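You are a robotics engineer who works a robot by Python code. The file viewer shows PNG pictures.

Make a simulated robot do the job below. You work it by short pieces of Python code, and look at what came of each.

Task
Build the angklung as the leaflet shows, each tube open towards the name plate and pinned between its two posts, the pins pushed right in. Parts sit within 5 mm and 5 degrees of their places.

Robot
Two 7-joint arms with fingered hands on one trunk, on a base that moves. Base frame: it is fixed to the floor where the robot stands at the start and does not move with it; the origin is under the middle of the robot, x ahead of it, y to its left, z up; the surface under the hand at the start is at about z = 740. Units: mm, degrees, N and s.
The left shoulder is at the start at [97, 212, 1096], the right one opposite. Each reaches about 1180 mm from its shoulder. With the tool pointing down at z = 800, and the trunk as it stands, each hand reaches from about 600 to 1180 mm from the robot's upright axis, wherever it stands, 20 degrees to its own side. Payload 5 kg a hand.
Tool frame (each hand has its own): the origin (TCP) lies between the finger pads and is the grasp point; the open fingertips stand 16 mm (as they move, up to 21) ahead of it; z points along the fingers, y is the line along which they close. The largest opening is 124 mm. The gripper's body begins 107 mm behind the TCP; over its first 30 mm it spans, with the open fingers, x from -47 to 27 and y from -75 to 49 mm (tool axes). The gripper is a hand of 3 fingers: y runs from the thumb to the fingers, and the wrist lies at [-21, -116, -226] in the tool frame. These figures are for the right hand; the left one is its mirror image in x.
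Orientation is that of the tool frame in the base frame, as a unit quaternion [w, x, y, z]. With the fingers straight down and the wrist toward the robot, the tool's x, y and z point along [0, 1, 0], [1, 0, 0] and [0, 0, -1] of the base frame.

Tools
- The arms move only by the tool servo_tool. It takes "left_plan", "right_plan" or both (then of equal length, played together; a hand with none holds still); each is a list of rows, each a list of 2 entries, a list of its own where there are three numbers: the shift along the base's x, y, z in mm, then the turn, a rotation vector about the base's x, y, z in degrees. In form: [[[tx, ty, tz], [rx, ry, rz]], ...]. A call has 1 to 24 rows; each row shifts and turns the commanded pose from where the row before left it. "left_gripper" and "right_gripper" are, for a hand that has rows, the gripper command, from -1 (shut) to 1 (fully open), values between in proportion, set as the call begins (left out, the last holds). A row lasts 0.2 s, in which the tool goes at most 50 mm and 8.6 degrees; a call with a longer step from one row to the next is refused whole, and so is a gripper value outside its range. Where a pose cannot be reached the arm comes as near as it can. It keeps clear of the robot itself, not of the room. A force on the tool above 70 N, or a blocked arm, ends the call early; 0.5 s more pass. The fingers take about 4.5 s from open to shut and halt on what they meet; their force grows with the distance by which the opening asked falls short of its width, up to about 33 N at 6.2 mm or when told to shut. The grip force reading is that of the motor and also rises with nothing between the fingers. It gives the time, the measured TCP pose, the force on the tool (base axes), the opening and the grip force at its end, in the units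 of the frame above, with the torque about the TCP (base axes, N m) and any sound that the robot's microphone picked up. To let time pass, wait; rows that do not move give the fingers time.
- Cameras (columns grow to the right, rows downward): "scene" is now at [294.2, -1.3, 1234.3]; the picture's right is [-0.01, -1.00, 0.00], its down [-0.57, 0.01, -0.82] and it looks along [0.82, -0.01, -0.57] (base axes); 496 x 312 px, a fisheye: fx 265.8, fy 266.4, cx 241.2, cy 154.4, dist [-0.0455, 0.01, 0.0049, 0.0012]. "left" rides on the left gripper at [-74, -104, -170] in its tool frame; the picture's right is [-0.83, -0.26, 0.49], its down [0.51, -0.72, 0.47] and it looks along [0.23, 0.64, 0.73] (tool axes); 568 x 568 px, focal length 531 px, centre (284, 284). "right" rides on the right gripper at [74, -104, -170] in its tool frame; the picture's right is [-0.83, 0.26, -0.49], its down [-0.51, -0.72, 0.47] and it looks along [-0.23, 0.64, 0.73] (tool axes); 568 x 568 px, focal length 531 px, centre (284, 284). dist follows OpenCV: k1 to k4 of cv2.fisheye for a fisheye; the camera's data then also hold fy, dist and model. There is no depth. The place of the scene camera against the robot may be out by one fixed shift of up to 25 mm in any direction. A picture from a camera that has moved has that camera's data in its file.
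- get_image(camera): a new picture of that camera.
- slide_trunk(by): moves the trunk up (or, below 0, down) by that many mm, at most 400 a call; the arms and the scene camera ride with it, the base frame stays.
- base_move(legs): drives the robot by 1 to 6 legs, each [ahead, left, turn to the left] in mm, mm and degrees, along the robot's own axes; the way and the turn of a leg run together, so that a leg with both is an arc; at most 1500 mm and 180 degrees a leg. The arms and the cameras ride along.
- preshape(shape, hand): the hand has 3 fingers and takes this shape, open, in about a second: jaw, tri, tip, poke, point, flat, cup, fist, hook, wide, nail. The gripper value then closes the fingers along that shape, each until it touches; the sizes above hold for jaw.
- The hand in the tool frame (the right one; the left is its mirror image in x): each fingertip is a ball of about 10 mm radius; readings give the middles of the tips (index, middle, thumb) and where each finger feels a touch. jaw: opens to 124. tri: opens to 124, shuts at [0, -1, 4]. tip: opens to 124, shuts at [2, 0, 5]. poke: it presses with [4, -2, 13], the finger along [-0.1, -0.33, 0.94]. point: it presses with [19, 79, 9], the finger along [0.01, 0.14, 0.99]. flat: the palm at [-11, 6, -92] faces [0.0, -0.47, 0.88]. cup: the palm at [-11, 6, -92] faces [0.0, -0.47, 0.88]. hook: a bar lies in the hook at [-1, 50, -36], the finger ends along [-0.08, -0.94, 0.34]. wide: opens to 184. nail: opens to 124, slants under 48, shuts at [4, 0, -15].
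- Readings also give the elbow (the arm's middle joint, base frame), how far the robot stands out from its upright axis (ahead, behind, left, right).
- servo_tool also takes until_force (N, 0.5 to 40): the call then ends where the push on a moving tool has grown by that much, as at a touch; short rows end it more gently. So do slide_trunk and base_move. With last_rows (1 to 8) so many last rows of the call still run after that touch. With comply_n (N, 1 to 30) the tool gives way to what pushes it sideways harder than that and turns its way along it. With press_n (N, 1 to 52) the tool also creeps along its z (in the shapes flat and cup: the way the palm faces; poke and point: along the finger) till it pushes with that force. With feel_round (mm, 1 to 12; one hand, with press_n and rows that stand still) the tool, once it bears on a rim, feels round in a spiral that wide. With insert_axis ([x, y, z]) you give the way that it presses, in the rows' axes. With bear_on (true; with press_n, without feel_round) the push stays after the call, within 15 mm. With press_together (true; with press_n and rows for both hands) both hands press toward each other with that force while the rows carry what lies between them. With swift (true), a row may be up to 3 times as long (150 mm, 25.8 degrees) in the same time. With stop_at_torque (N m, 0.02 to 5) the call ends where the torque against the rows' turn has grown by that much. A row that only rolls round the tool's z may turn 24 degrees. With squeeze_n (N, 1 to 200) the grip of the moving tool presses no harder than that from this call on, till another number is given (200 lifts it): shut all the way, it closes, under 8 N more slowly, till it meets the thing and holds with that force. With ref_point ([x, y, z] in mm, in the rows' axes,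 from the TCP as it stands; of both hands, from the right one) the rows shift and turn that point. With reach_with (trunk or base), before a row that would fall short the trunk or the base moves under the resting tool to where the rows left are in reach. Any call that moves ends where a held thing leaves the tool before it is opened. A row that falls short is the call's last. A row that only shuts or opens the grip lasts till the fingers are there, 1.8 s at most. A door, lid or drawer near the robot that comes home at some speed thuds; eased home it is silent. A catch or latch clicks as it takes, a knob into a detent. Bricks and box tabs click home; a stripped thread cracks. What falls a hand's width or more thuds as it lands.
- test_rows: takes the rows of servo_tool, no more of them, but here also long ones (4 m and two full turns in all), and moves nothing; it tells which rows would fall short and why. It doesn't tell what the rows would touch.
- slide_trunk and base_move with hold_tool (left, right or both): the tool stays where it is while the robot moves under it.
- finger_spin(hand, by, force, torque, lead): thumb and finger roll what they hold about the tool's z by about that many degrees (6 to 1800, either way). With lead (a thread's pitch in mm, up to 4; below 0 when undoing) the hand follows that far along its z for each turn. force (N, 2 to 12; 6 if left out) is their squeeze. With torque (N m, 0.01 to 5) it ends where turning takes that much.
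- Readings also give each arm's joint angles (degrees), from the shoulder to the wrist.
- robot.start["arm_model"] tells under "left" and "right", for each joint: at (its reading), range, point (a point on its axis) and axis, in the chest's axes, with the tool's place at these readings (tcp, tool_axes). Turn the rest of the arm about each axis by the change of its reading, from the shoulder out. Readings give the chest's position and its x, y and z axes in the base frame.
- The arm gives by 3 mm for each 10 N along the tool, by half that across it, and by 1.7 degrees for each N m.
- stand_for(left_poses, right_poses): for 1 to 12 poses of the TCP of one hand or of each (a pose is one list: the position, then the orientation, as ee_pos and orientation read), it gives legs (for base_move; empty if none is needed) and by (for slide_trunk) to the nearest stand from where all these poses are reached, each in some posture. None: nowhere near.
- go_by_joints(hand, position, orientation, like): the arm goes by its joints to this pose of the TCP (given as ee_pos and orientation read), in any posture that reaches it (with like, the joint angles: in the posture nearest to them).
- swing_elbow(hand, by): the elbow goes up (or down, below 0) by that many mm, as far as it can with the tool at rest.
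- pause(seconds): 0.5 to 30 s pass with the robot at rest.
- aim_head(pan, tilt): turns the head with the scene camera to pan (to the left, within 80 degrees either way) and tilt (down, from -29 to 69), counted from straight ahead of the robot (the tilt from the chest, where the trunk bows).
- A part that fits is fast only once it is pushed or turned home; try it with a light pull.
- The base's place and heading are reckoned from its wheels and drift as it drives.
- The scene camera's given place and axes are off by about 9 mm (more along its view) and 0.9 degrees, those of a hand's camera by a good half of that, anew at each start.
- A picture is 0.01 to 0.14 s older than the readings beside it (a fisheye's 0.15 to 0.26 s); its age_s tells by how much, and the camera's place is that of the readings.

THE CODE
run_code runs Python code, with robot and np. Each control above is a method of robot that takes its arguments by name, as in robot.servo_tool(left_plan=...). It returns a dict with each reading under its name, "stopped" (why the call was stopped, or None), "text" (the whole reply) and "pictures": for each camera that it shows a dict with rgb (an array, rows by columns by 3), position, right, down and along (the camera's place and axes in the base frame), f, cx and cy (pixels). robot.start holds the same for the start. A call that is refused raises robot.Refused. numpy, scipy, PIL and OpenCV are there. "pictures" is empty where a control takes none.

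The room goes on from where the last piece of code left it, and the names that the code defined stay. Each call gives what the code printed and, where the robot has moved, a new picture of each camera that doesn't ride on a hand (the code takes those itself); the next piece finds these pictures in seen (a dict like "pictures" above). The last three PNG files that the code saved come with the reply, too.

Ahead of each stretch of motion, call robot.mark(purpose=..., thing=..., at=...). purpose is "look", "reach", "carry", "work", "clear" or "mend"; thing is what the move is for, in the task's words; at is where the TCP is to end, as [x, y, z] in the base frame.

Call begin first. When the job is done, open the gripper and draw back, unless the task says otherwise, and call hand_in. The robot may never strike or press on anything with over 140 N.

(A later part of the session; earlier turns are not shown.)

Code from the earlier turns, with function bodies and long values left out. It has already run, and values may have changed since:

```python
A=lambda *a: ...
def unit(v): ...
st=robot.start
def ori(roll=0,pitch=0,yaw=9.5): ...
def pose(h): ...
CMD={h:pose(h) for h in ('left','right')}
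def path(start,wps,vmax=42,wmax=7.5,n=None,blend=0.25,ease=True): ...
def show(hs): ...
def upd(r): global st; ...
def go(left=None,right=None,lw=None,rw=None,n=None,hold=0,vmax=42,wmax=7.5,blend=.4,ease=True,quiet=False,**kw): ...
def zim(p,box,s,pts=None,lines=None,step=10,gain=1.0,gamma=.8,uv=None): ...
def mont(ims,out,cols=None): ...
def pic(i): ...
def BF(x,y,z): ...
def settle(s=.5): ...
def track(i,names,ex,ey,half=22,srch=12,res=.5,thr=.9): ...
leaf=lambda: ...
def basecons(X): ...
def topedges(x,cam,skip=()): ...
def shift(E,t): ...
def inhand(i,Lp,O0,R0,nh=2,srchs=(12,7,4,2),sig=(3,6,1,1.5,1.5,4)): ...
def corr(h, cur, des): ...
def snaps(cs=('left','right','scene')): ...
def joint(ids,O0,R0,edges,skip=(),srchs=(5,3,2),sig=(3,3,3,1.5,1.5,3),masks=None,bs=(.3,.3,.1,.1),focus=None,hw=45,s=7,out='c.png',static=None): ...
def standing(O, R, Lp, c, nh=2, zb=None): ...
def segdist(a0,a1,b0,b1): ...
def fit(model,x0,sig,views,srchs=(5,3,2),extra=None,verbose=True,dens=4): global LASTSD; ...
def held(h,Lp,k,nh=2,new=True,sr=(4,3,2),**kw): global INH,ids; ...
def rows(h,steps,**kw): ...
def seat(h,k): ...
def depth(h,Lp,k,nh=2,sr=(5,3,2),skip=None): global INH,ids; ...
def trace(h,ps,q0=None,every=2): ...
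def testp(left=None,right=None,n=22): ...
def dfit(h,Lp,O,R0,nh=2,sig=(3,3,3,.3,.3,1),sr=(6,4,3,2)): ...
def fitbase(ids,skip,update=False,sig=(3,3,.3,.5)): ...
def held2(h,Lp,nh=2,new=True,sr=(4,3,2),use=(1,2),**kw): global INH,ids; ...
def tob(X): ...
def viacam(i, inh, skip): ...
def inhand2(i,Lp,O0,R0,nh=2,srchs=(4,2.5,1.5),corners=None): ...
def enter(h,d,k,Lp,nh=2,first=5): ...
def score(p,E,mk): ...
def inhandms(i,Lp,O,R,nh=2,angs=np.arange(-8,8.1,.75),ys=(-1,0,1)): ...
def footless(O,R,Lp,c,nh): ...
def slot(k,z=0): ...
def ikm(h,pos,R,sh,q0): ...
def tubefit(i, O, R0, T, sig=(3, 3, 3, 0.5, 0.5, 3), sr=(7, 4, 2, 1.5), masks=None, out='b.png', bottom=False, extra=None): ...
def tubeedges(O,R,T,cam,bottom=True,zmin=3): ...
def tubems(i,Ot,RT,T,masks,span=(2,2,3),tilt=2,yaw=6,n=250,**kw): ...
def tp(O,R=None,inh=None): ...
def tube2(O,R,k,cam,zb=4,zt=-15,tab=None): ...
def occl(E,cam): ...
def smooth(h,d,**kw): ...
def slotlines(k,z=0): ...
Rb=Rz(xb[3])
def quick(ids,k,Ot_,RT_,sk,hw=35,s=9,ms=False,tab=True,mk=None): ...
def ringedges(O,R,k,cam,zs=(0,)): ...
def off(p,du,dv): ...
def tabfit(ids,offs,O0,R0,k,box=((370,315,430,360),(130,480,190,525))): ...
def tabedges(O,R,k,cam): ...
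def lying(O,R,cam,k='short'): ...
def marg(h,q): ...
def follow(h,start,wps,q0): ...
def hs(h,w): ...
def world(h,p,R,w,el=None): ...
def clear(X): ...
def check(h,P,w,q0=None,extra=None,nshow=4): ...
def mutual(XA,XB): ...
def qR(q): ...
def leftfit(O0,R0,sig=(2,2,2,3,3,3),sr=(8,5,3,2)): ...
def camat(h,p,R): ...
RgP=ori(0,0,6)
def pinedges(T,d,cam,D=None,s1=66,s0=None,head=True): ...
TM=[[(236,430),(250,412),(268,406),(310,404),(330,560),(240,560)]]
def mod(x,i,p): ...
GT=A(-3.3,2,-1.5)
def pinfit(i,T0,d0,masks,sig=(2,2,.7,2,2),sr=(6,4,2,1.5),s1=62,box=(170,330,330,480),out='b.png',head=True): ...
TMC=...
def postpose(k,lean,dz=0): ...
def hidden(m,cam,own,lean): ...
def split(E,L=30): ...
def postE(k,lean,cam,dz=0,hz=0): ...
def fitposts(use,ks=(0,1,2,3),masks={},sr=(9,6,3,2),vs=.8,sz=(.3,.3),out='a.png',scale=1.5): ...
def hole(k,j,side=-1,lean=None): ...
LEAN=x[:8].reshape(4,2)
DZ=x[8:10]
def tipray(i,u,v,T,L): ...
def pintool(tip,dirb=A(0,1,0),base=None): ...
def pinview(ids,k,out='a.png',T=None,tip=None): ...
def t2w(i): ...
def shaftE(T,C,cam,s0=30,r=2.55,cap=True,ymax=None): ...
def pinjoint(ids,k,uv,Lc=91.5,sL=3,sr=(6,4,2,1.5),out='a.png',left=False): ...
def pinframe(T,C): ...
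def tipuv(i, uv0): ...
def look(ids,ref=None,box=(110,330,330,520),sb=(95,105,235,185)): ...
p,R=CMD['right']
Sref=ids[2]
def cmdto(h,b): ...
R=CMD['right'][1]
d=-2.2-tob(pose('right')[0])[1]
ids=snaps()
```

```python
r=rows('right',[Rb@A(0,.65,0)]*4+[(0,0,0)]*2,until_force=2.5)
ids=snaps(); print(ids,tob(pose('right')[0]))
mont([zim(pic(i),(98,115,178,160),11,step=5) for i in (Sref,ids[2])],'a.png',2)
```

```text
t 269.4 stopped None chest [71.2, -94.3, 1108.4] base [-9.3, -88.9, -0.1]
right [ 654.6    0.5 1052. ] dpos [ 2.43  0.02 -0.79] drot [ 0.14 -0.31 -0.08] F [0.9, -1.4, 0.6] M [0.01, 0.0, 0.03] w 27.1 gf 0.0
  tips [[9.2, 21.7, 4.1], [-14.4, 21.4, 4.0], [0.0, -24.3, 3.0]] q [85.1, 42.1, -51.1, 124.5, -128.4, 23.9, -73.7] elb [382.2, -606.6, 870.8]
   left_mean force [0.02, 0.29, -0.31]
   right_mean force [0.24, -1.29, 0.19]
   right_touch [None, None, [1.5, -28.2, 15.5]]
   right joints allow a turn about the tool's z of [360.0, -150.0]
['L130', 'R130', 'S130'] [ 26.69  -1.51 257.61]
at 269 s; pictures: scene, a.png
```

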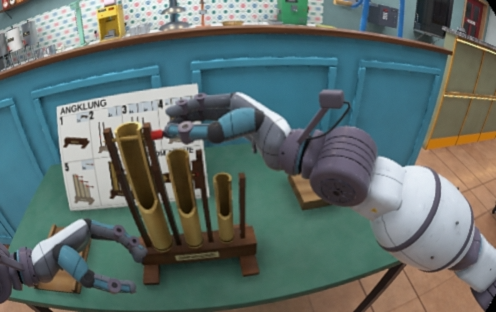

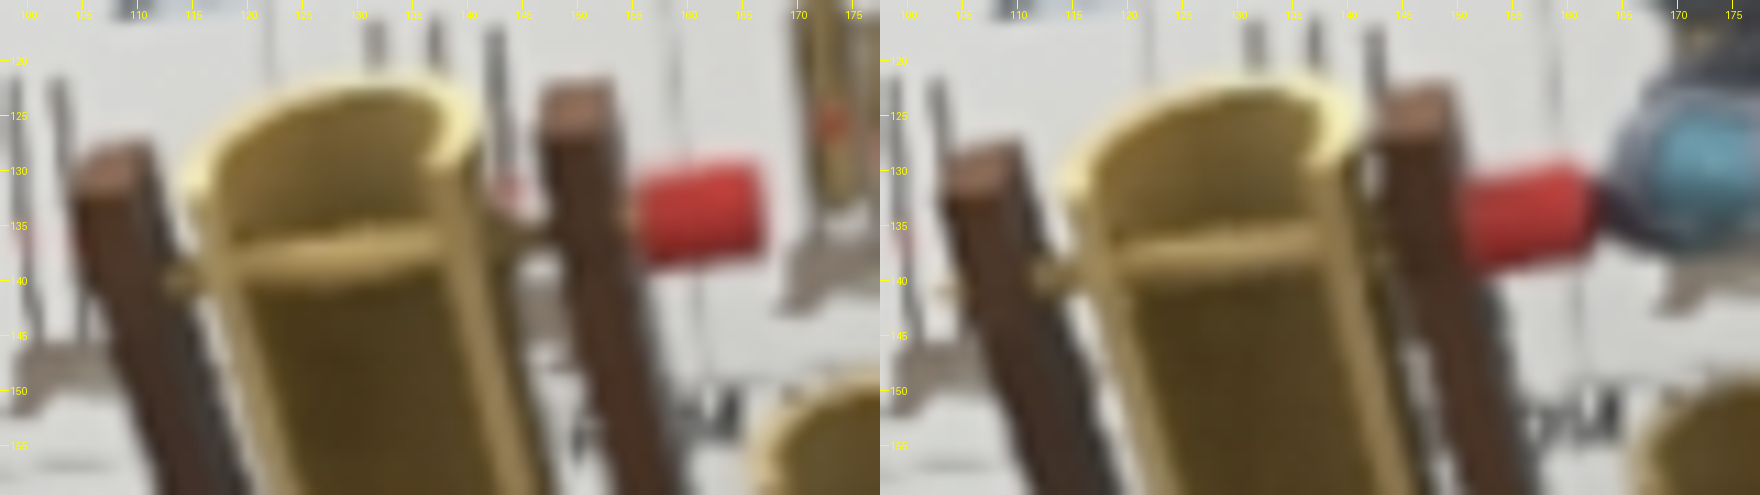

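```python
p,R=CMD['right']
robot.mark(purpose='clear',thing='first pin',at=(p+Rb@A(0,-60,6)).round(0).tolist())
r=rows('right',[Rb@A(0,-2,0)]*4)
top2=A(812.8,-418.8,839.4); gP=top2-RgP@GT
robot.mark(purpose='reach',thing='second pin',at=gP.round(0).tolist())
W=[(p+Rb@A(5,-90,8),R),(gP+A(-25,15,85),ori(10,0,6)),(gP+A(0,0,30),RgP)]
P=path(CMD['right'],W,blend=.4); print(len(P)); XS,_=check('right',P,28,None,None,6)
assert min(v[0] for X in XS[1:] for v in clear(X).values())>8
r=go(right=W,hold=2)
ids=snaps(); print(ids); p0,R0=t2w(ids[1])
Tp,dp=pinfit(ids[1],R0.T@(top2-p0),A(0,0,1),TM,sig=(3,3,.7,2,2),sr=(8,5,3,1.5)); print(p0+R0@Tp)
mont([zim(pic(i),(98,115,178,160),11,step=5) for i in (Sref,ids[2])],'a.png',2)
```

```text
t 270.5 stopped None chest [71.2, -94.1, 1108.4] base [-9.3, -88.9, -0.1]
right [ 655.    -7.  1053.4] dpos [1.51 0.41 0.61] drot [ 0.14 -0.31 -0.08] F [-0.5, -0.8, -0.7] M [-0.03, -0.01, -0.02] w 27.0 gf 0.1
  tips [[9.2, 21.7, 4.1], [-14.4, 21.4, 4.0], [0.0, -24.3, 3.0]] q [85.2, 43.2, -51.2, 124.6, -127.3, 23.2, -74.2] elb [378.9, -613.5, 875.5]
   right joints allow a turn about the tool's z of [360.0, -150.0]
16
right err 0 margin 19.0 [ 109.   61.  -69.  103. -118.   68. -143.] [('pin0', (18, 5, 15)), ('p3', (29, 11, 0)), ('t0', (35, 10, 0)), ('p2', (38, 10, 0)), ('t66', (55, 10, 0)), ('pin1', (63, 5, 15))]
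t 274.4 stopped None chest [70.6, -95.4, 1108.1] base [-9.3, -88.9, -0.1]
right [ 814.1 -413.1  866.1] dpos [ 3.63  2.63 -1.8 ] drot [ 0.02 -0.32  0.16] F [0.6, -0.2, -0.3] M [0.04, 0.0, 0.04] w 27.0 gf 0.1
  tips [[9.2, 21.7, 4.1], [-14.4, 21.4, 4.0], [0.0, -24.3, 3.0]] q [115.6, 61.2, -77.5, 103.0, -116.3, 64.3, -141.0] elb [343.6, -711.5, 1060.3]
   left_mean force [-0.31, 0.05, -0.21]
   right_mean force [0.33, -0.52, -0.26]
   right joints allow a turn about the tool's z of [330.0, -20.0]
['L131', 'R131', 'S131']
 n,med [(21, 0.16)]
pin top [-2.72 -4.22 27.38] dir [ 0.   -0.01  1.  ] sd [0.32 0.43 0.69 1.06 1.36]
[ 810.19 -419.21  839.34]
at 274 s; pictures: scene, b.png, a.png
```

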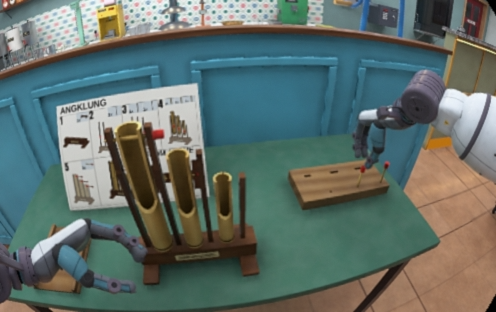

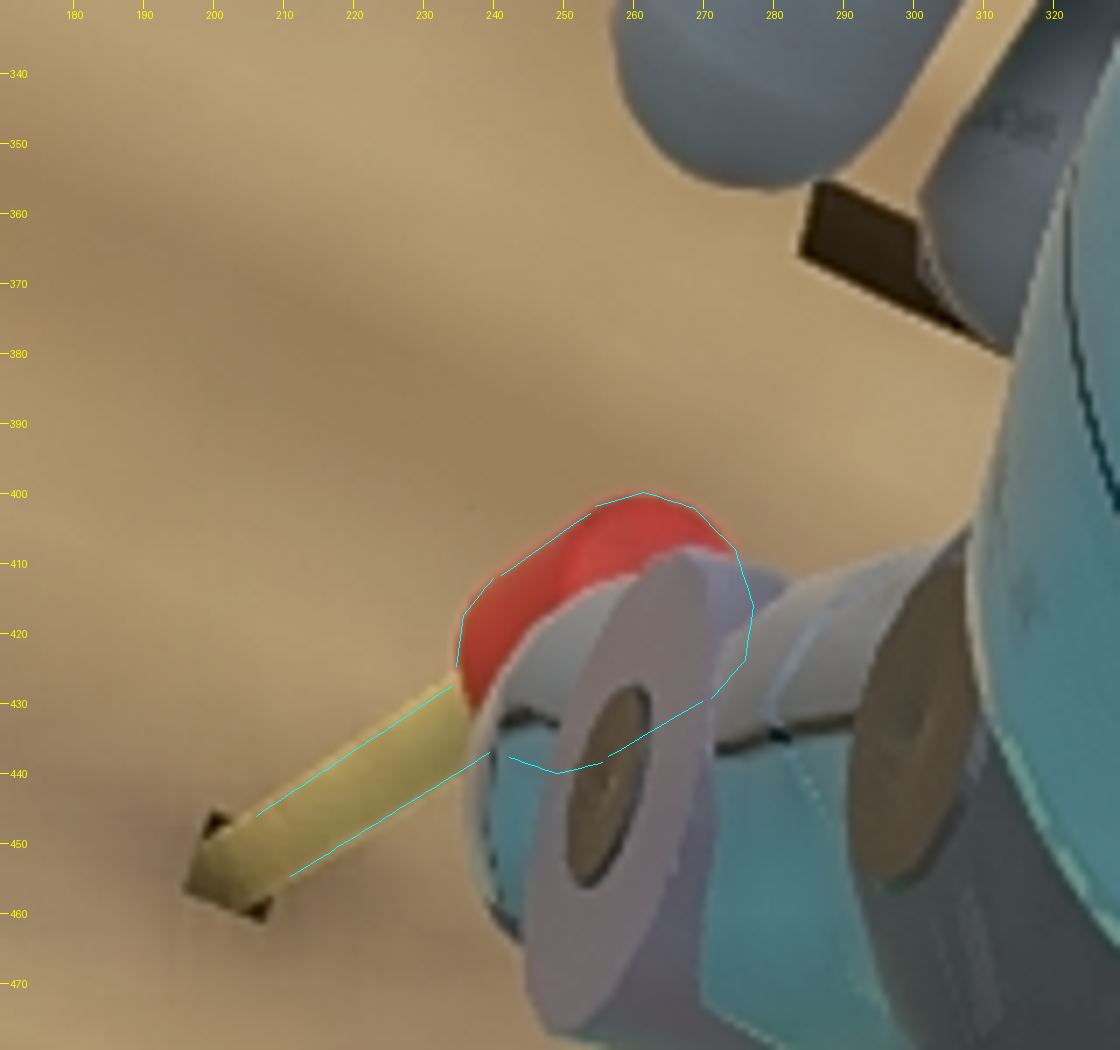

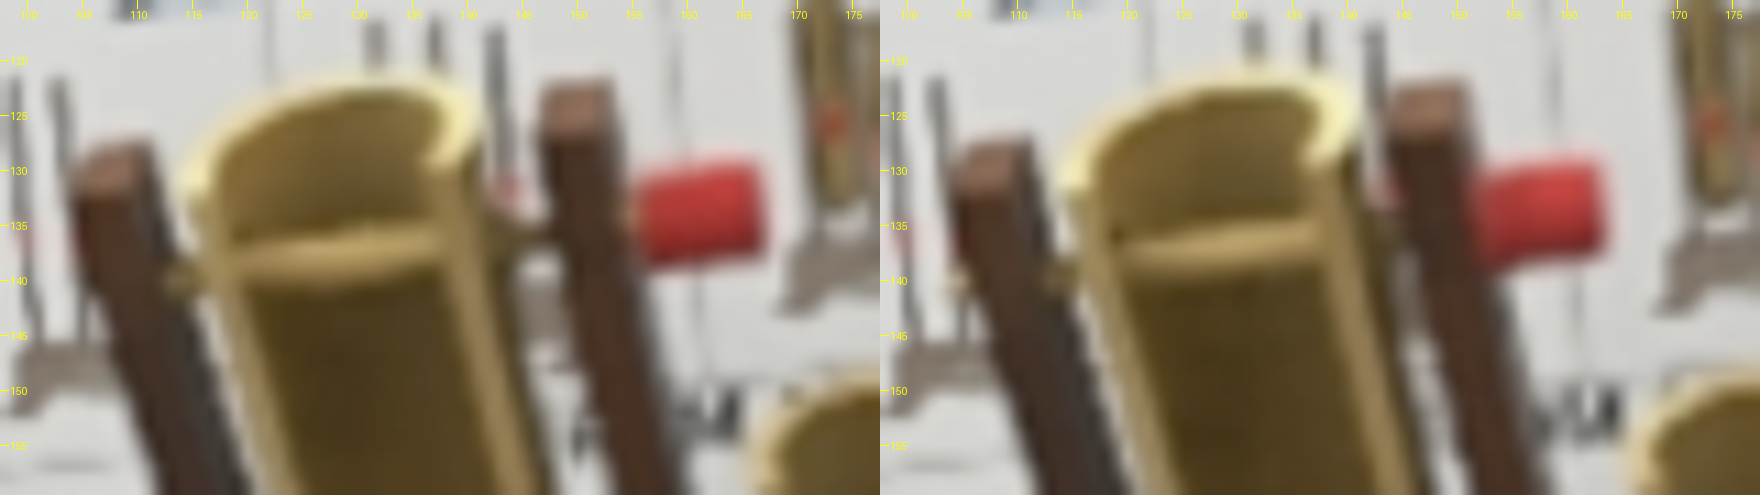

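```python
GT=A(-3.3,2,-1.2); top2=p0+R0@Tp
d=CMD['right'][1]@(Tp-GT); pc,Rc=CMD['right']
r=go(right=[(pc+A(d[0],d[1],d[2]*.4),Rc),(pc+d,Rc)],n=6,hold=1)
ids=snaps(['right']); p0,R0=t2w(ids[0])
Tp,dp=pinfit(ids[0],R0.T@(top2-p0),A(0,0,1),TM)
```

```text
t 276.1 stopped None chest [70.6, -95.4, 1108.1] base [-9.3, -88.9, -0.1]
right [ 806.4 -414.9  837.4] dpos [ 2.18  0.9  -1.92] drot [ 0.02 -0.32  0.16] F [0.0, 1.5, 0.0] M [-0.02, -0.02, -0.02] w 27.0 gf 0.0
  tips [[9.2, 21.7, 4.1], [-14.4, 21.4, 4.0], [0.0, -24.3, 3.0]] q [113.1, 62.0, -78.1, 104.1, -118.5, 62.3, -139.6] elb [335.9, -710.0, 1050.2]
   right joints allow a turn about the tool's z of [330.0, -20.0]
 n,med [(28, 0.15)]
pin top [-3.88  4.27 -1.05] dir [ 0.   -0.02  1.  ] sd [0.33 0.48 0.63 0.92 1.39]
at 276 s; pictures: scene, b.png
```

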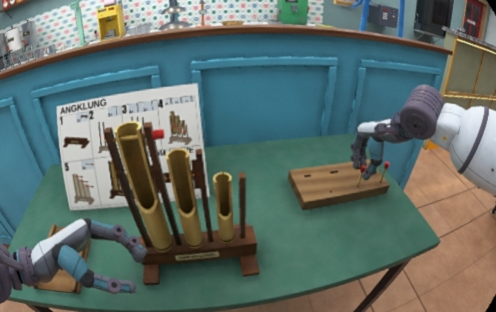

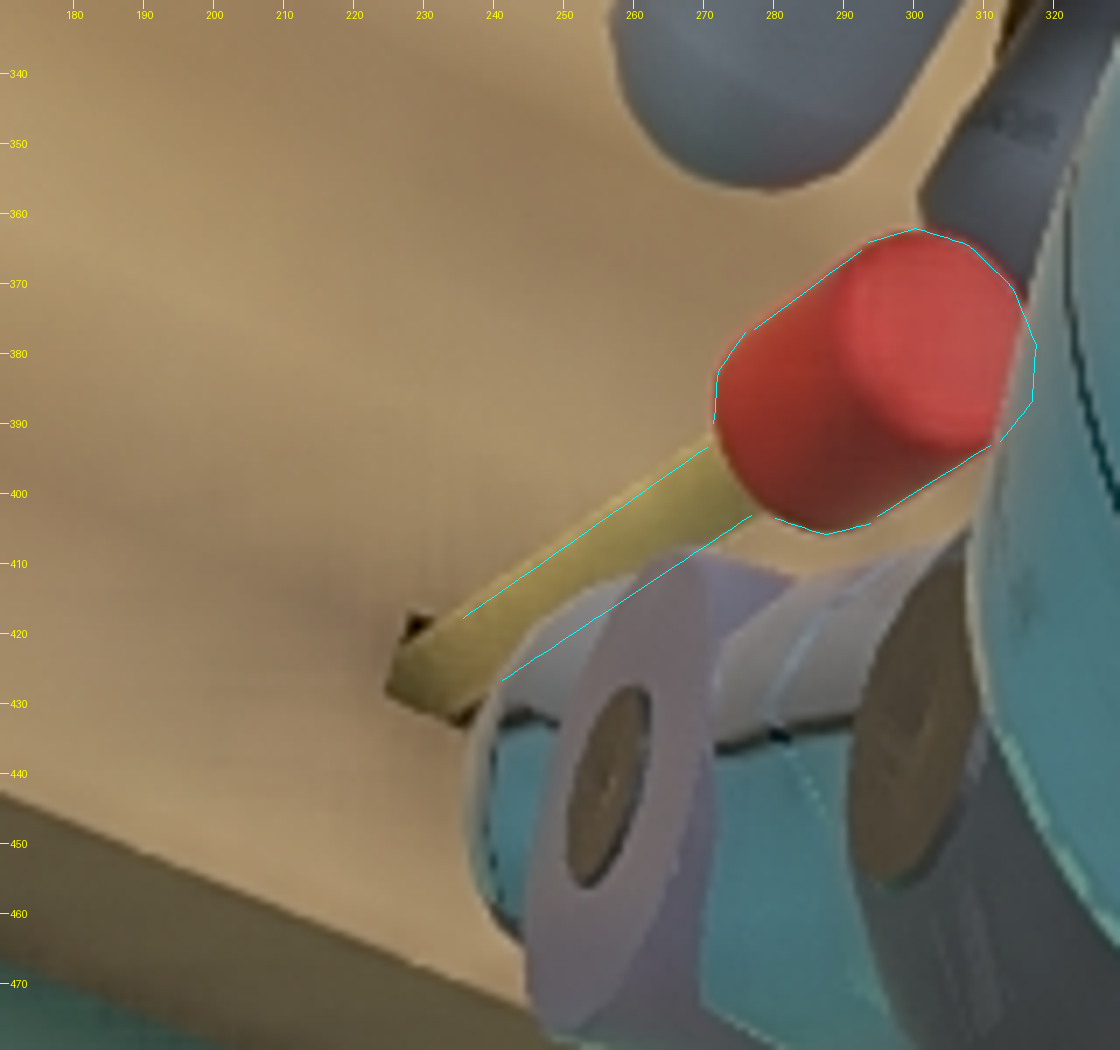

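```python
R=CMD['right'][1]
r=rows('right',[R@A(-.8,2.2,.2)]+[(0,0,0)]*7,right_gripper=-1)
if st['right_gripper_force']<5: r=rows('right',[(0,0,0)]*3)
assert st['right_gripper_force']>4.5 and all(t is not None for t in st['right_touch'])
robot.mark(purpose='carry',thing='second pin',at=BF(0,-136,204).round(0).tolist())
r=rows('right',[(0,0,3),(0,0,5),(0,0,5),(0,0,5),(0,0,5),(0,0,5),(0,0,5)],until_force=4)
ids=snaps(); p,R=pose('right')
Tp,dp=pinfit(ids[1],A(-3.6,1.5,-1.2),dp,TMC,sig=(1,1,.4,3,3),s1=85)
uvt=tipuv(ids[1],A(211,442.5)); print(uvt)
```

```text
t 277.8 stopped None chest [70.6, -95.4, 1108.1] base [-9.3, -88.9, -0.1]
right [ 808.6 -416.   837.4] dpos [ 2.11  0.37 -1.72] drot [ 0.02 -0.32  0.16] F [0.4, -1.1, 0.1] M [-0.03, -0.03, -0.06] w 4.9 gf 5.3
  tips [[9.4, 14.9, 5.6], [-15.0, 7.2, 4.0], [0.0, -11.7, 2.2]] q [113.1, 61.9, -78.0, 103.8, -118.4, 62.1, -139.8] elb [339.2, -711.7, 1050.4]
   left_mean force [-0.15, -0.05, 0.11]
   right_mean force [0.08, -0.06, 0.27]
   right_touch [[3.6, 8.7, 4.4], [-7.1, 7.0, 5.6], [0.4, -2.2, 2.5]]
   right joints allow a turn about the tool's z of [330.0, -20.0]
t 279.6 stopped None chest [70.7, -95.3, 1107.9] base [-9.3, -88.9, -0.1]
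right [ 807.9 -413.8  871.7] dpos [ 1.41  2.57 -0.42] drot [ 0.02 -0.32  0.16] F [-1.0, 0.5, 0.7] M [-0.02, 0.0, -0.02] w 4.2 gf 5.6
  tips [[9.4, 14.9, 5.6], [-15.9, 7.5, 4.7], [0.0, -11.7, 2.2]] q [116.3, 61.9, -78.2, 104.0, -116.0, 64.3, -140.5] elb [340.3, -710.6, 1060.1]
   right_touch [[2.9, 9.4, 4.8], [-7.9, 5.5, 5.3], [-1.0, -3.5, 3.1]]
   right joints allow a turn about the tool's z of [330.0, -20.0]
 n,med [(18, 0.23)]
pin top [-0.87  2.89 -1.15] dir [-0.03 -0.03  1.  ] sd [0.55 0.4  0.38 1.4  2.09]
[212.   443.75]
at 280 s; pictures: scene, b.png
```

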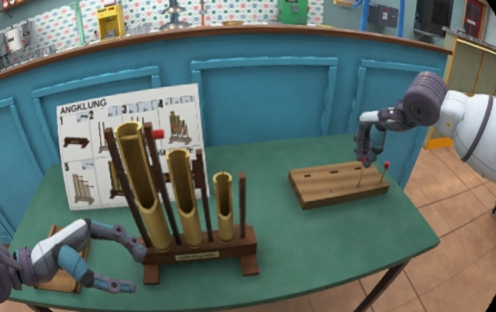

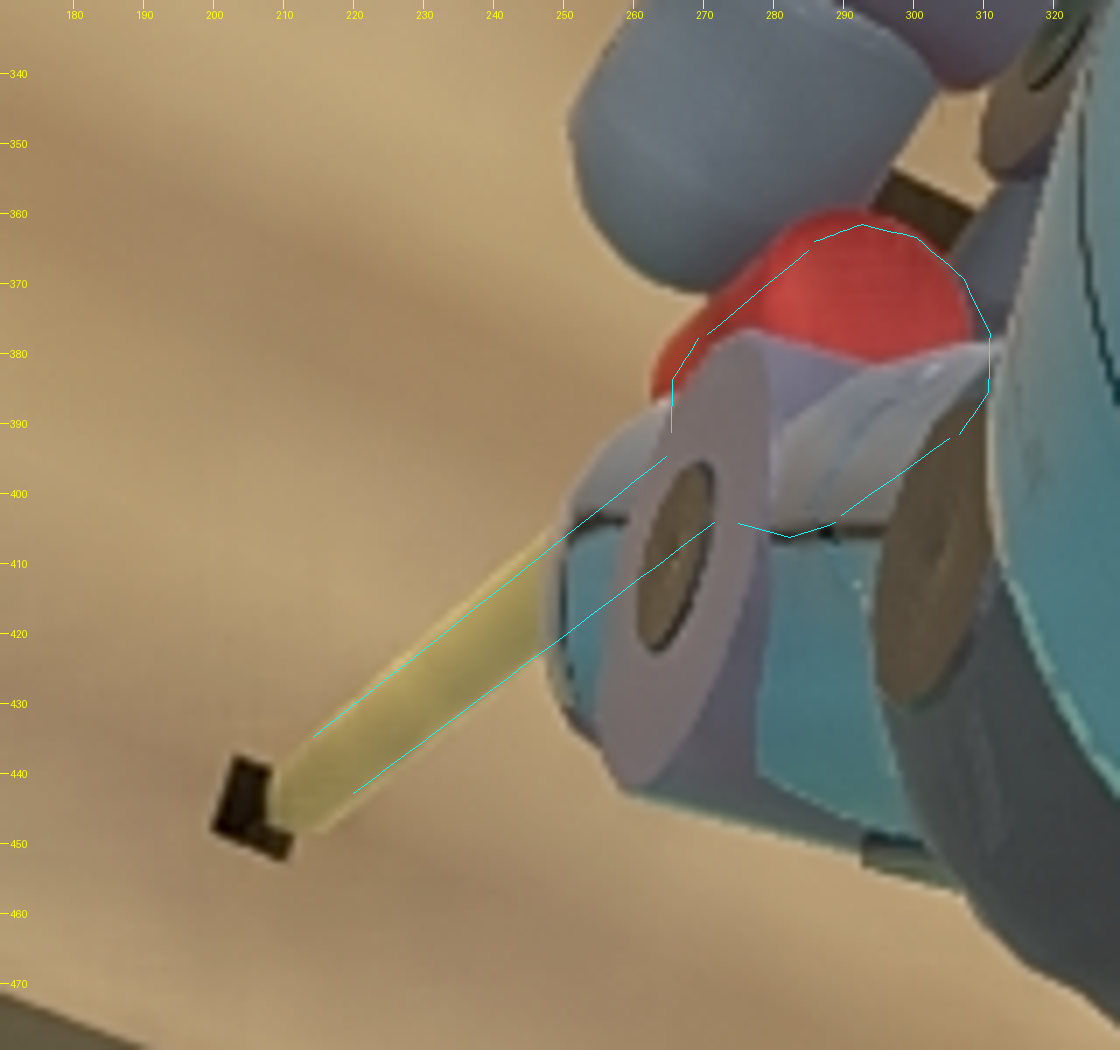

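```python
TMC2=[[(245,425),(251,398),(266,382),(274,374),(296,379),(310,376),(312,340),(340,340),(330,560),(244,560)]]
Tp,dp=pinfit(ids[1],A(.2,3.5,-1.2),dp,TMC2,sig=(1,1,.4,3,3),s1=85,sr=(3,2,1.5))
LP=91.5; tipT=tipray(ids[1],212.4,443.2,Tp,LP); dp=unit(tipT-Tp); print(tipT,dp)
pinS=np.array([[*(Tp+dp*s),3] for s in (30,50,70,85,93)]); PINS=[A(828,-503)]
e=pintool(BF(-.6,-58,200.5)); e1=pintool(BF(0,-140,203))
W=[(CMD['right'][0]+A(-25,10,45),ori(14,0,7)),e1,e]
P=path(CMD['right'],W,blend=.4); print(len(P)); XS,q_=check('right',P,3,None,pinS,6); testp(None,W+[pintool(BF(0,40,200.3))])
_=check('right',path(e,[pintool(BF(-.7,38,200.3))],n=8),3,q_,None,6)
assert min(v[0] for X in XS[1:] for v in clear(X).values())>10
r=go(right=W,n=max(len(P),18),hold=3)
ids=snaps(); print(ids)
Tp,dp=pinfit(ids[1],Tp,dp,TMC2,sig=(1,1,.3,3,3),s1=85,sr=(4,2,1.5))
uvt=tipuv(ids[1],A(212.4,443.2)); print(uvt)
LEAN[1,0]-=.7
C,T,ln,Ct=pinjoint(ids,1,uvt,sL=1)
```

```text
n,med [(27, 0.16)]
pin top [ 0.67  3.46 -1.18] dir [-0.06 -0.02  1.  ] sd [0.23 0.33 0.38 1.09 2.02]
[-3.37 -0.18 90.16] [-0.04 -0.04  1.  ]
17
right err 0 margin 5.0 [  82.   64.  -57.  123.  -34.    7. -163.] [('p3', (16, 36, 16)), ('p4', (34, 34, 15)), ('t0', (36, 36, 16)), ('t-66', (37, 34, 16)), ('table', (45, 36, 0)), ('pin0', (66, 5, 0))]
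every row is in reach
right fingertips at the last pose, as now bent (base frame): [[649.0, -45.0, 1002.0], [642.0, -45.0, 977.0], [622.0, -50.0, 993.0]]
right err 0 margin 8.0 [  99.   57.  -78.  127.  -32.   -8. -164.] [('p3', (-1, 5, 7)), ('p4', (10, 5, 3)), ('t-66', (12, 6, 6)), ('t0', (20, 5, 7)), ('p2', (65, 5, 7)), ('t66', (83, 5, 7))]
t 283.8 stopped None chest [70.6, -95.5, 1108.5] base [-9.3, -88.9, -0.1]
right [ 650.  -146.2  992.7] dpos [ 1.31  3.01 -1.57] drot [ 0.12 -0.09 -0.05] F [0.1, -0.3, 0.2] M [-0.01, 0.01, 0.01] w 1.6 gf 6.9
  tips [[8.4, 12.9, 4.1], [-14.5, 7.6, 5.3], [-0.1, -12.5, 4.0]] q [77.3, 61.4, -51.2, 123.2, -52.5, 8.6, -146.1] elb [270.0, -712.6, 921.5]
   left_mean force [0.04, -0.17, -0.24]
   right_mean force [0.13, 0.34, -0.6]
   right_touch [[2.9, 9.7, 4.9], [-7.6, 5.5, 5.1], [-0.7, -2.5, 4.1]]
   right joints allow a turn about the tool's z of [360.0, -30.0]
['L134', 'R134', 'S134']
 n,med [(31, 0.3)]
pin top [ 0.12  2.68 -1.17] dir [-0.   -0.04  1.  ] sd [0.23 0.29 0.29 1.34 2.05]
[211.9 437.2]
 n,med [(365, 0.24), (144, 0.43)]
tip [  5.77 -54.36 199.02] head [   2.01 -145.79  197.01] L 91.5 holes [  0.14 -38.32 200.5 ] [ -2.13  30.16 200.53] shifts [ 0.35 -1.2   1.86  3.1   0.43 -0.6 ] tip in tool [-1.99  2.7  90.33]
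at 284 s; pictures: scene, b.png, a.png
```

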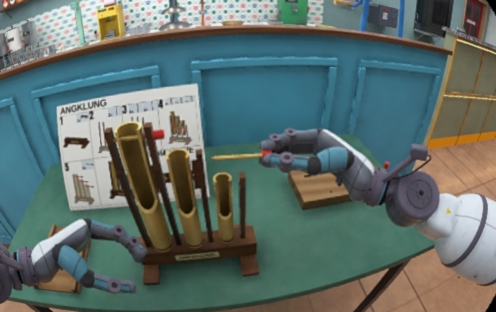

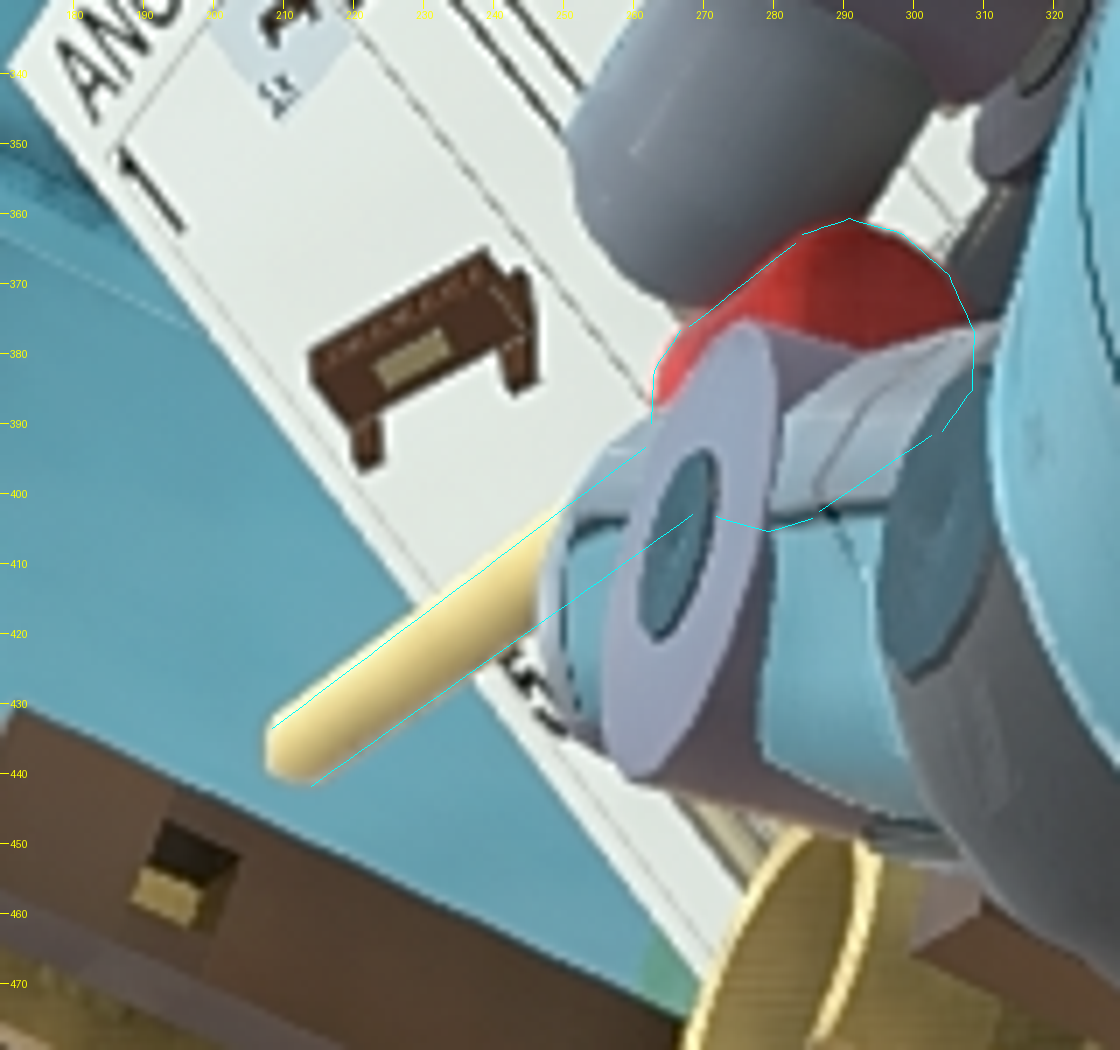

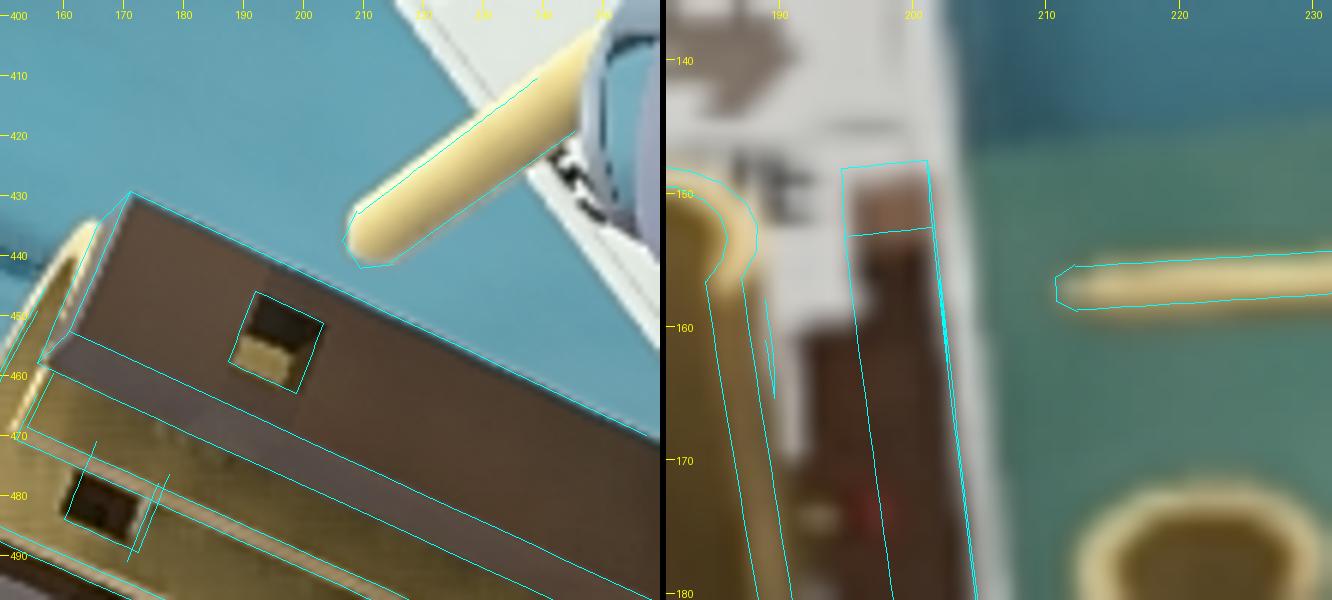

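```python
C,T,ln,Ct=pinjoint(ids,1,A(212.6,436.1),sL=.7)
robot.mark(purpose='work',thing='second pin',at=BF(-2,-51,201).round(0).tolist())
cur=pinframe(T,C)
r=go(right=[corr('right',cur,(BF(-.3,-49,200.6),Rb)),corr('right',cur,(BF(-.3,-45,200.6),Rb))],n=6,vmax=2,wmax=.7,hold=3)
ids=snaps(); print(ids)
Tp,dp=pinfit(ids[1],Tp,dp,TMC2,sig=(1,1,.3,3,3),s1=75,sr=(4,2,1.5),out=None)
uvt=tipuv(ids[1],A(212.6,436.1)); print(uvt)
C,T,ln,Ct=pinjoint(ids,1,uvt,sL=.7)
zim(pic(ids[1]),(192,418,232,453),22,step=5,uv=[uvt],gain=1.3).save('b.png')
```

```text
n,med [(365, 0.24), (144, 0.43)]
tip [  6.47 -54.43 198.87] head [   2.  -145.8  197. ] L 91.5 holes [  0.15 -38.31 200.5 ] [ -2.14  30.16 200.53] shifts [ 0.35 -1.18  1.87  2.96  0.39 -0.69] tip in tool [-2.13  3.41 90.3 ]
t 285.7 stopped None chest [70.6, -95.4, 1108.5] base [-9.3, -88.9, -0.1]
right [ 646.5 -137.2  997.3] dpos [ 1.61  3.4  -0.56] drot [ 0.01  0.08 -0.21] F [-0.9, 0.0, 0.7] M [-0.02, 0.02, -0.02] w 1.6 gf 6.5
  tips [[8.4, 12.9, 4.1], [-14.5, 7.6, 5.3], [-0.1, -12.5, 4.0]] q [79.3, 60.8, -52.2, 122.7, -53.0, 11.5, -145.2] elb [277.8, -710.0, 927.2]
   left_mean force [0.09, 0.22, 0.01]
   right_mean force [0.12, 0.34, -0.17]
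   right_touch [[2.3, 9.1, 5.6], [-7.9, 6.0, 4.9], [-0.5, -2.4, 3.9]]
   right joints allow a turn about the tool's z of [360.0, -30.0]
['L135', 'R135', 'S135']
 n,med [(27, 0.53)]
pin top [ 0.06  2.87 -1.22] dir [ 0.03 -0.07  1.  ] sd [0.24 0.31 0.29 1.41 2.24]
[211.85 435.85]
 n,med [(340, 0.26), (142, 0.43)]
tip [ -0.54 -46.99 200.4 ] head [  -0.68 -138.47  200.  ] L 91.5 holes [  0.26 -38.24 200.5 ] [ -3.33  30.37 200.52] shifts [ 0.51 -0.4   2.4   2.78  0.24 -0.55] tip in tool [-1.69  3.32 90.25]
at 286 s; pictures: scene, a.png, b.png
```

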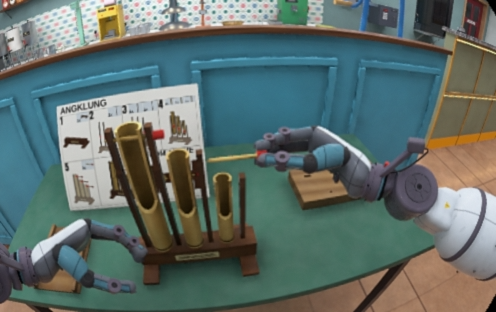

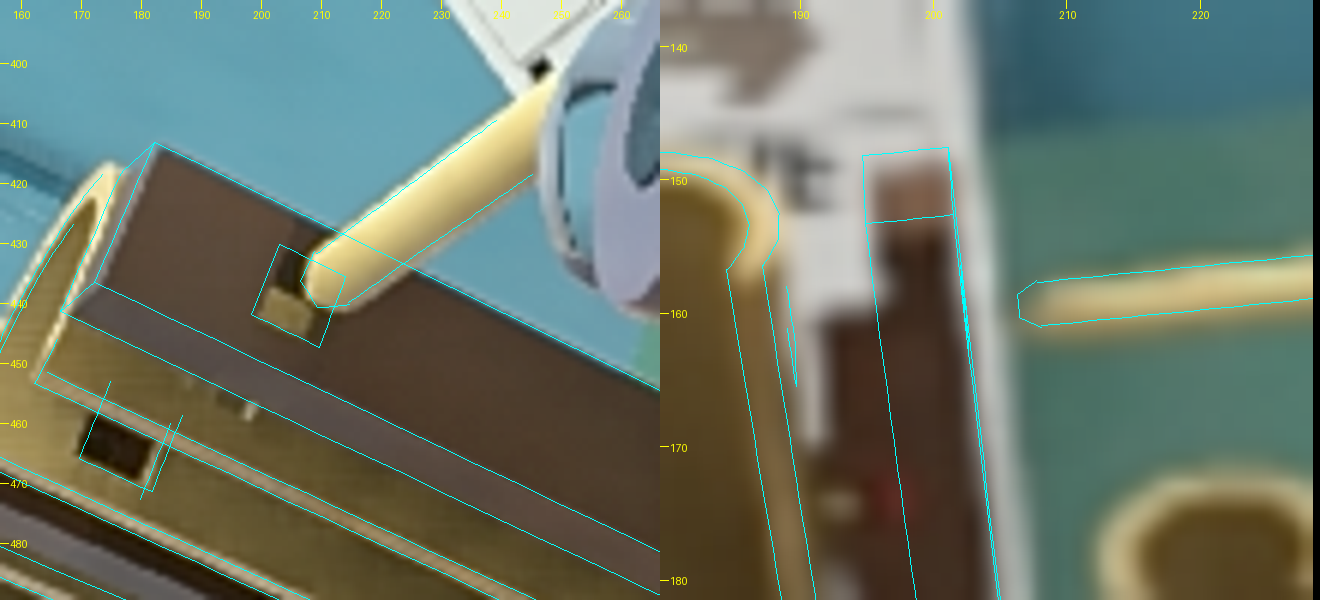

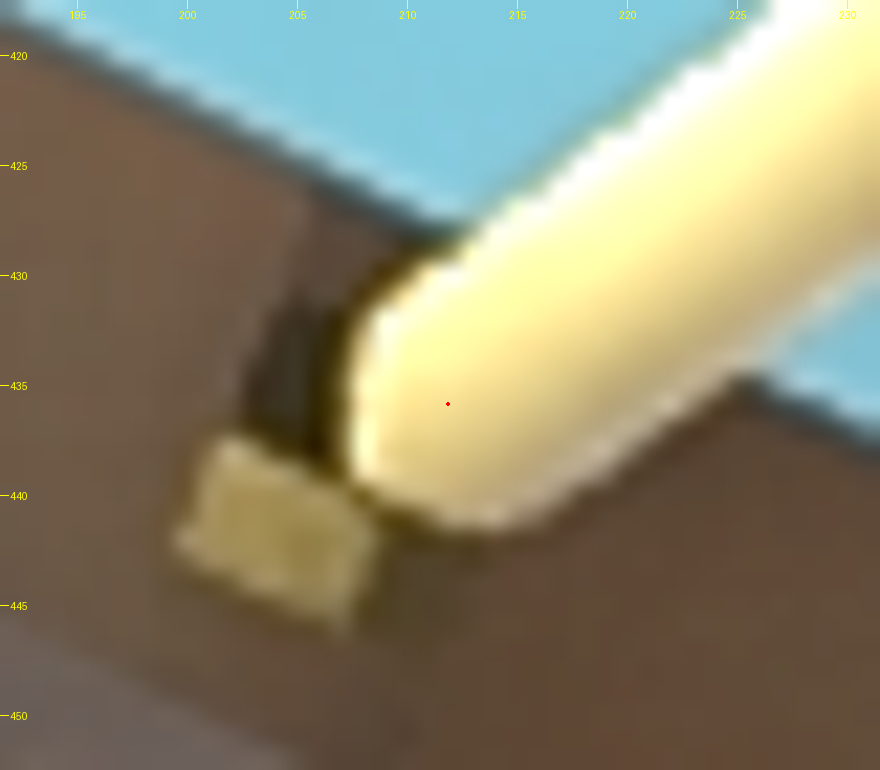

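```python
import inspect
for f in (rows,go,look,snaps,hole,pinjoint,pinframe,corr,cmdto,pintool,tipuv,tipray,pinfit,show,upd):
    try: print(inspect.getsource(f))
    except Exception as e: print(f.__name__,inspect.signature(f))
show()
ids=snaps(); print(ids)
look(ids, sb=(140,125,280,205))
```

```text
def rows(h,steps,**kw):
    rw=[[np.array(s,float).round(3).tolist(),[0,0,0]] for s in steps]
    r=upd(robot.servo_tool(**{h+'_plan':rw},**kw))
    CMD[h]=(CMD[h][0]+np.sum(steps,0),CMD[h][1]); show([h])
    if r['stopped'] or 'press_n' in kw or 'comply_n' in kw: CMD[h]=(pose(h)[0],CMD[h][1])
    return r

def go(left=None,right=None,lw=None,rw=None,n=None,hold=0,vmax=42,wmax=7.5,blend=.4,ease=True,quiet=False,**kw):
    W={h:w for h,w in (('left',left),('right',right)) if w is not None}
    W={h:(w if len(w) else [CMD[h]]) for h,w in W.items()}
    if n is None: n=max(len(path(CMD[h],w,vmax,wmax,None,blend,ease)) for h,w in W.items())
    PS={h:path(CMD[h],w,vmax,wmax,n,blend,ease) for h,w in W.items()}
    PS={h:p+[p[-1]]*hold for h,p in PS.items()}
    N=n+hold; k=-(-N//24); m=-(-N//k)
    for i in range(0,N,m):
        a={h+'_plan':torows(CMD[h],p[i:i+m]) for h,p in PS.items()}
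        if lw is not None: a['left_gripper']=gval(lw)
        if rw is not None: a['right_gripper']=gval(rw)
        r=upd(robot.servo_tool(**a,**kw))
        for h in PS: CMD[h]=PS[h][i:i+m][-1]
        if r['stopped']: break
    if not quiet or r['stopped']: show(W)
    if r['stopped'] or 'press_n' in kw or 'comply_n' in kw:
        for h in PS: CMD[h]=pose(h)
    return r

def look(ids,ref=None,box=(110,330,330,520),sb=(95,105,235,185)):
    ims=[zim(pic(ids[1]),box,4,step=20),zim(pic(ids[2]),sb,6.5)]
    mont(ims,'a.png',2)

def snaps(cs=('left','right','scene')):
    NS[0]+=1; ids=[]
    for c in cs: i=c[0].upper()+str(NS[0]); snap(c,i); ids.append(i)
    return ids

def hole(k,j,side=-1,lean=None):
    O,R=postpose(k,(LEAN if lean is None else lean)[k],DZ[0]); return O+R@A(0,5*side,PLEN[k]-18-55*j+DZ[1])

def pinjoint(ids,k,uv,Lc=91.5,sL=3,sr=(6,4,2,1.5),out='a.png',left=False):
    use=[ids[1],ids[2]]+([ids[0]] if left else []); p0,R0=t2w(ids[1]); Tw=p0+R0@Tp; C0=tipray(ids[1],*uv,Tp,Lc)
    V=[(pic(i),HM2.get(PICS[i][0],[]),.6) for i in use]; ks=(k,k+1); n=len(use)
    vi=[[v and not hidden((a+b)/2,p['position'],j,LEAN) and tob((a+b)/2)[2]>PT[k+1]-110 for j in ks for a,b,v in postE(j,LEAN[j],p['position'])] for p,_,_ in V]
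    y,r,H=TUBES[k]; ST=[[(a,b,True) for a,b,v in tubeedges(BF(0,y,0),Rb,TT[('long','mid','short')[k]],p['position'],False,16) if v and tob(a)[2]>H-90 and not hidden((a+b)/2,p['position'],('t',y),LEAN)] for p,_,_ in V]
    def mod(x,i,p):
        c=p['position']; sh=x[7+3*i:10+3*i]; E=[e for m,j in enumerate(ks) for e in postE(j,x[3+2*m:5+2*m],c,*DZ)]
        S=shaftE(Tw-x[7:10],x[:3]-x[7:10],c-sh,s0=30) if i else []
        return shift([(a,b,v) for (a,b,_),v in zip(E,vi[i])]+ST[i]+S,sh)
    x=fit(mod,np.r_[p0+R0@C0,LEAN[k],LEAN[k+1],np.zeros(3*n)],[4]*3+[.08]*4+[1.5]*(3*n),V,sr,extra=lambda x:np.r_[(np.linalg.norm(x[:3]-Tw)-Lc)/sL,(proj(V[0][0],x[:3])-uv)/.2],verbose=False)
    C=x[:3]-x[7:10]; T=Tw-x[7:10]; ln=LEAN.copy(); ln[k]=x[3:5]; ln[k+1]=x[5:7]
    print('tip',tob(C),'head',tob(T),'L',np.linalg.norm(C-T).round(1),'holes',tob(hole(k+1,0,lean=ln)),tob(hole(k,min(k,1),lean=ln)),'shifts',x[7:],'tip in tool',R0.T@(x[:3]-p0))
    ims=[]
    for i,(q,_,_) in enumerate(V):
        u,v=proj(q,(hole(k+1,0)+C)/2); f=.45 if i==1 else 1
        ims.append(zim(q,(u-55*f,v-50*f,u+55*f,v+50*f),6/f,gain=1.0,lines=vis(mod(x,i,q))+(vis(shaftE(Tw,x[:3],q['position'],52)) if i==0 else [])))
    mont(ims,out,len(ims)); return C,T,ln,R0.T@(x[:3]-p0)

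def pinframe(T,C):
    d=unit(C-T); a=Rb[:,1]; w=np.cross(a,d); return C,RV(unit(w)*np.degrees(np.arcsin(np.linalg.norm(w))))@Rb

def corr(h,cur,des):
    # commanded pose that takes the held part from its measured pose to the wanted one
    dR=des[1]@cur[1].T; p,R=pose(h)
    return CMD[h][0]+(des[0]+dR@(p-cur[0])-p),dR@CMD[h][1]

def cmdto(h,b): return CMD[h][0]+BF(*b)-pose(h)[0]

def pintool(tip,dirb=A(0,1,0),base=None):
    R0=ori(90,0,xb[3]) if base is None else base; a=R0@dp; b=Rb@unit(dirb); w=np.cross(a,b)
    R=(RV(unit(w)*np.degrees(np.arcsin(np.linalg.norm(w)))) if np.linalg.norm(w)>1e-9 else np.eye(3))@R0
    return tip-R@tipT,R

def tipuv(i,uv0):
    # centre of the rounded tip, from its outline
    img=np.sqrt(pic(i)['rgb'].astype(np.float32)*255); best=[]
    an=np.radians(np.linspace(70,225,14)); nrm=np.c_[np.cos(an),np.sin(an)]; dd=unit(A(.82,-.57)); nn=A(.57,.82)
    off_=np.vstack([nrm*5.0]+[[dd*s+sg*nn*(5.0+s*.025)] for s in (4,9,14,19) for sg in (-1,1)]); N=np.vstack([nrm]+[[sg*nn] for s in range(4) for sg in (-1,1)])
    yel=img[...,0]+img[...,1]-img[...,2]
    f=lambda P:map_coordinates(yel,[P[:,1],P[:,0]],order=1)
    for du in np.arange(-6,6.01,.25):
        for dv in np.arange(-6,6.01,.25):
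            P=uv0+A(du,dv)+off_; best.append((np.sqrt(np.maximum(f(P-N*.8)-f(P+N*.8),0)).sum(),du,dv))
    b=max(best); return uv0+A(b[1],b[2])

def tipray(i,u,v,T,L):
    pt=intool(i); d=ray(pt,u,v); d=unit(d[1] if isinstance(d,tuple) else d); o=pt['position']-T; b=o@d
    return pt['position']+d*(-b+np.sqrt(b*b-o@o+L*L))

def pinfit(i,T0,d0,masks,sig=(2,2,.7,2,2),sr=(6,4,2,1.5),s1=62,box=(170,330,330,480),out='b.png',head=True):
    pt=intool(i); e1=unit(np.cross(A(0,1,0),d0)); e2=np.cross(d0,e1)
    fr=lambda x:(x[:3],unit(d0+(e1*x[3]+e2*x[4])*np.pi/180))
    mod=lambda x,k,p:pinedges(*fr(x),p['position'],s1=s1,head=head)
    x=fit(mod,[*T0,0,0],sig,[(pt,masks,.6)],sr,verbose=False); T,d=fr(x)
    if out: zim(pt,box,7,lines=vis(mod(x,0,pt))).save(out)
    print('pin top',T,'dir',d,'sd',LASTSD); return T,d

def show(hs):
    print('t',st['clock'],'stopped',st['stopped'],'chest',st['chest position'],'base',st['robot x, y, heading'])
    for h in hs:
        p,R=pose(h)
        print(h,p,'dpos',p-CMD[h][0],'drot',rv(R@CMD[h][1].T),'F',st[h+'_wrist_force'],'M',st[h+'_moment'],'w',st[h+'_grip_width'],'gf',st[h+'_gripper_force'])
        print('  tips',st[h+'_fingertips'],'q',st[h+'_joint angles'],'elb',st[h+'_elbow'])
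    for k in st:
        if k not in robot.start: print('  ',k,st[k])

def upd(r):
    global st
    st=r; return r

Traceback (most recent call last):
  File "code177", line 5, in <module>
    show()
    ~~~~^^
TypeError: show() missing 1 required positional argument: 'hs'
at 286 s; pictures: none, as the robot has not moved
```

```python
show(['right'])
ids=snaps(); print(ids)
look(ids, sb=(140,125,280,205))
print(tob(pose('right')[0]),tob(CMD['right'][0]))
print(LEAN,DZ)
for k in (1,2,3):
    for j in (0,1): print(k,j,tob(hole(k,j)))
from PIL import Image
mont([Image.fromarray(pic(i)['rgb']) for i in ids],'b.png',3)
```

```text
t 285.7 stopped None chest [70.6, -95.4, 1108.5] base [-9.3, -88.9, -0.1]
right [ 646.5 -137.2  997.3] dpos [ 1.61  3.4  -0.56] drot [ 0.01  0.08 -0.21] F [-0.9, 0.0, 0.7] M [-0.02, 0.02, -0.02] w 1.6 gf 6.5
  tips [[8.4, 12.9, 4.1], [-14.5, 7.6, 5.3], [-0.1, -12.5, 4.0]] q [79.3, 60.8, -52.2, 122.7, -53.0, 11.5, -145.2] elb [277.8, -710.0, 927.2]
   left_mean force [0.09, 0.22, 0.01]
   right_mean force [0.12, 0.34, -0.17]
   right_touch [[2.3, 9.1, 5.6], [-7.9, 6.0, 4.9], [-0.5, -2.4, 3.9]]
   right joints allow a turn about the tool's z of [360.0, -30.0]
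['L136', 'R136', 'S136']
[  -4.17 -135.95  202.91] [  -6.33 -139.04  203.47]
[[ 0.37 -0.09]
 [-0.6  -0.19]
 [ 0.04 -0.15]
 [ 0.15  0.3 ]] [-0.38  0.18]
1 0 [ -0.91  30.87 255.54]
1 1 [ -0.72  30.29 200.54]
2 0 [ -0.56 -38.16 200.5 ]
2 1 [ -0.42 -38.12 145.5 ]
3 0 [   0.86 -104.43  145.49]
3 1 [   0.57 -104.29   90.49]
at 286 s; pictures: a.png, b.png
```

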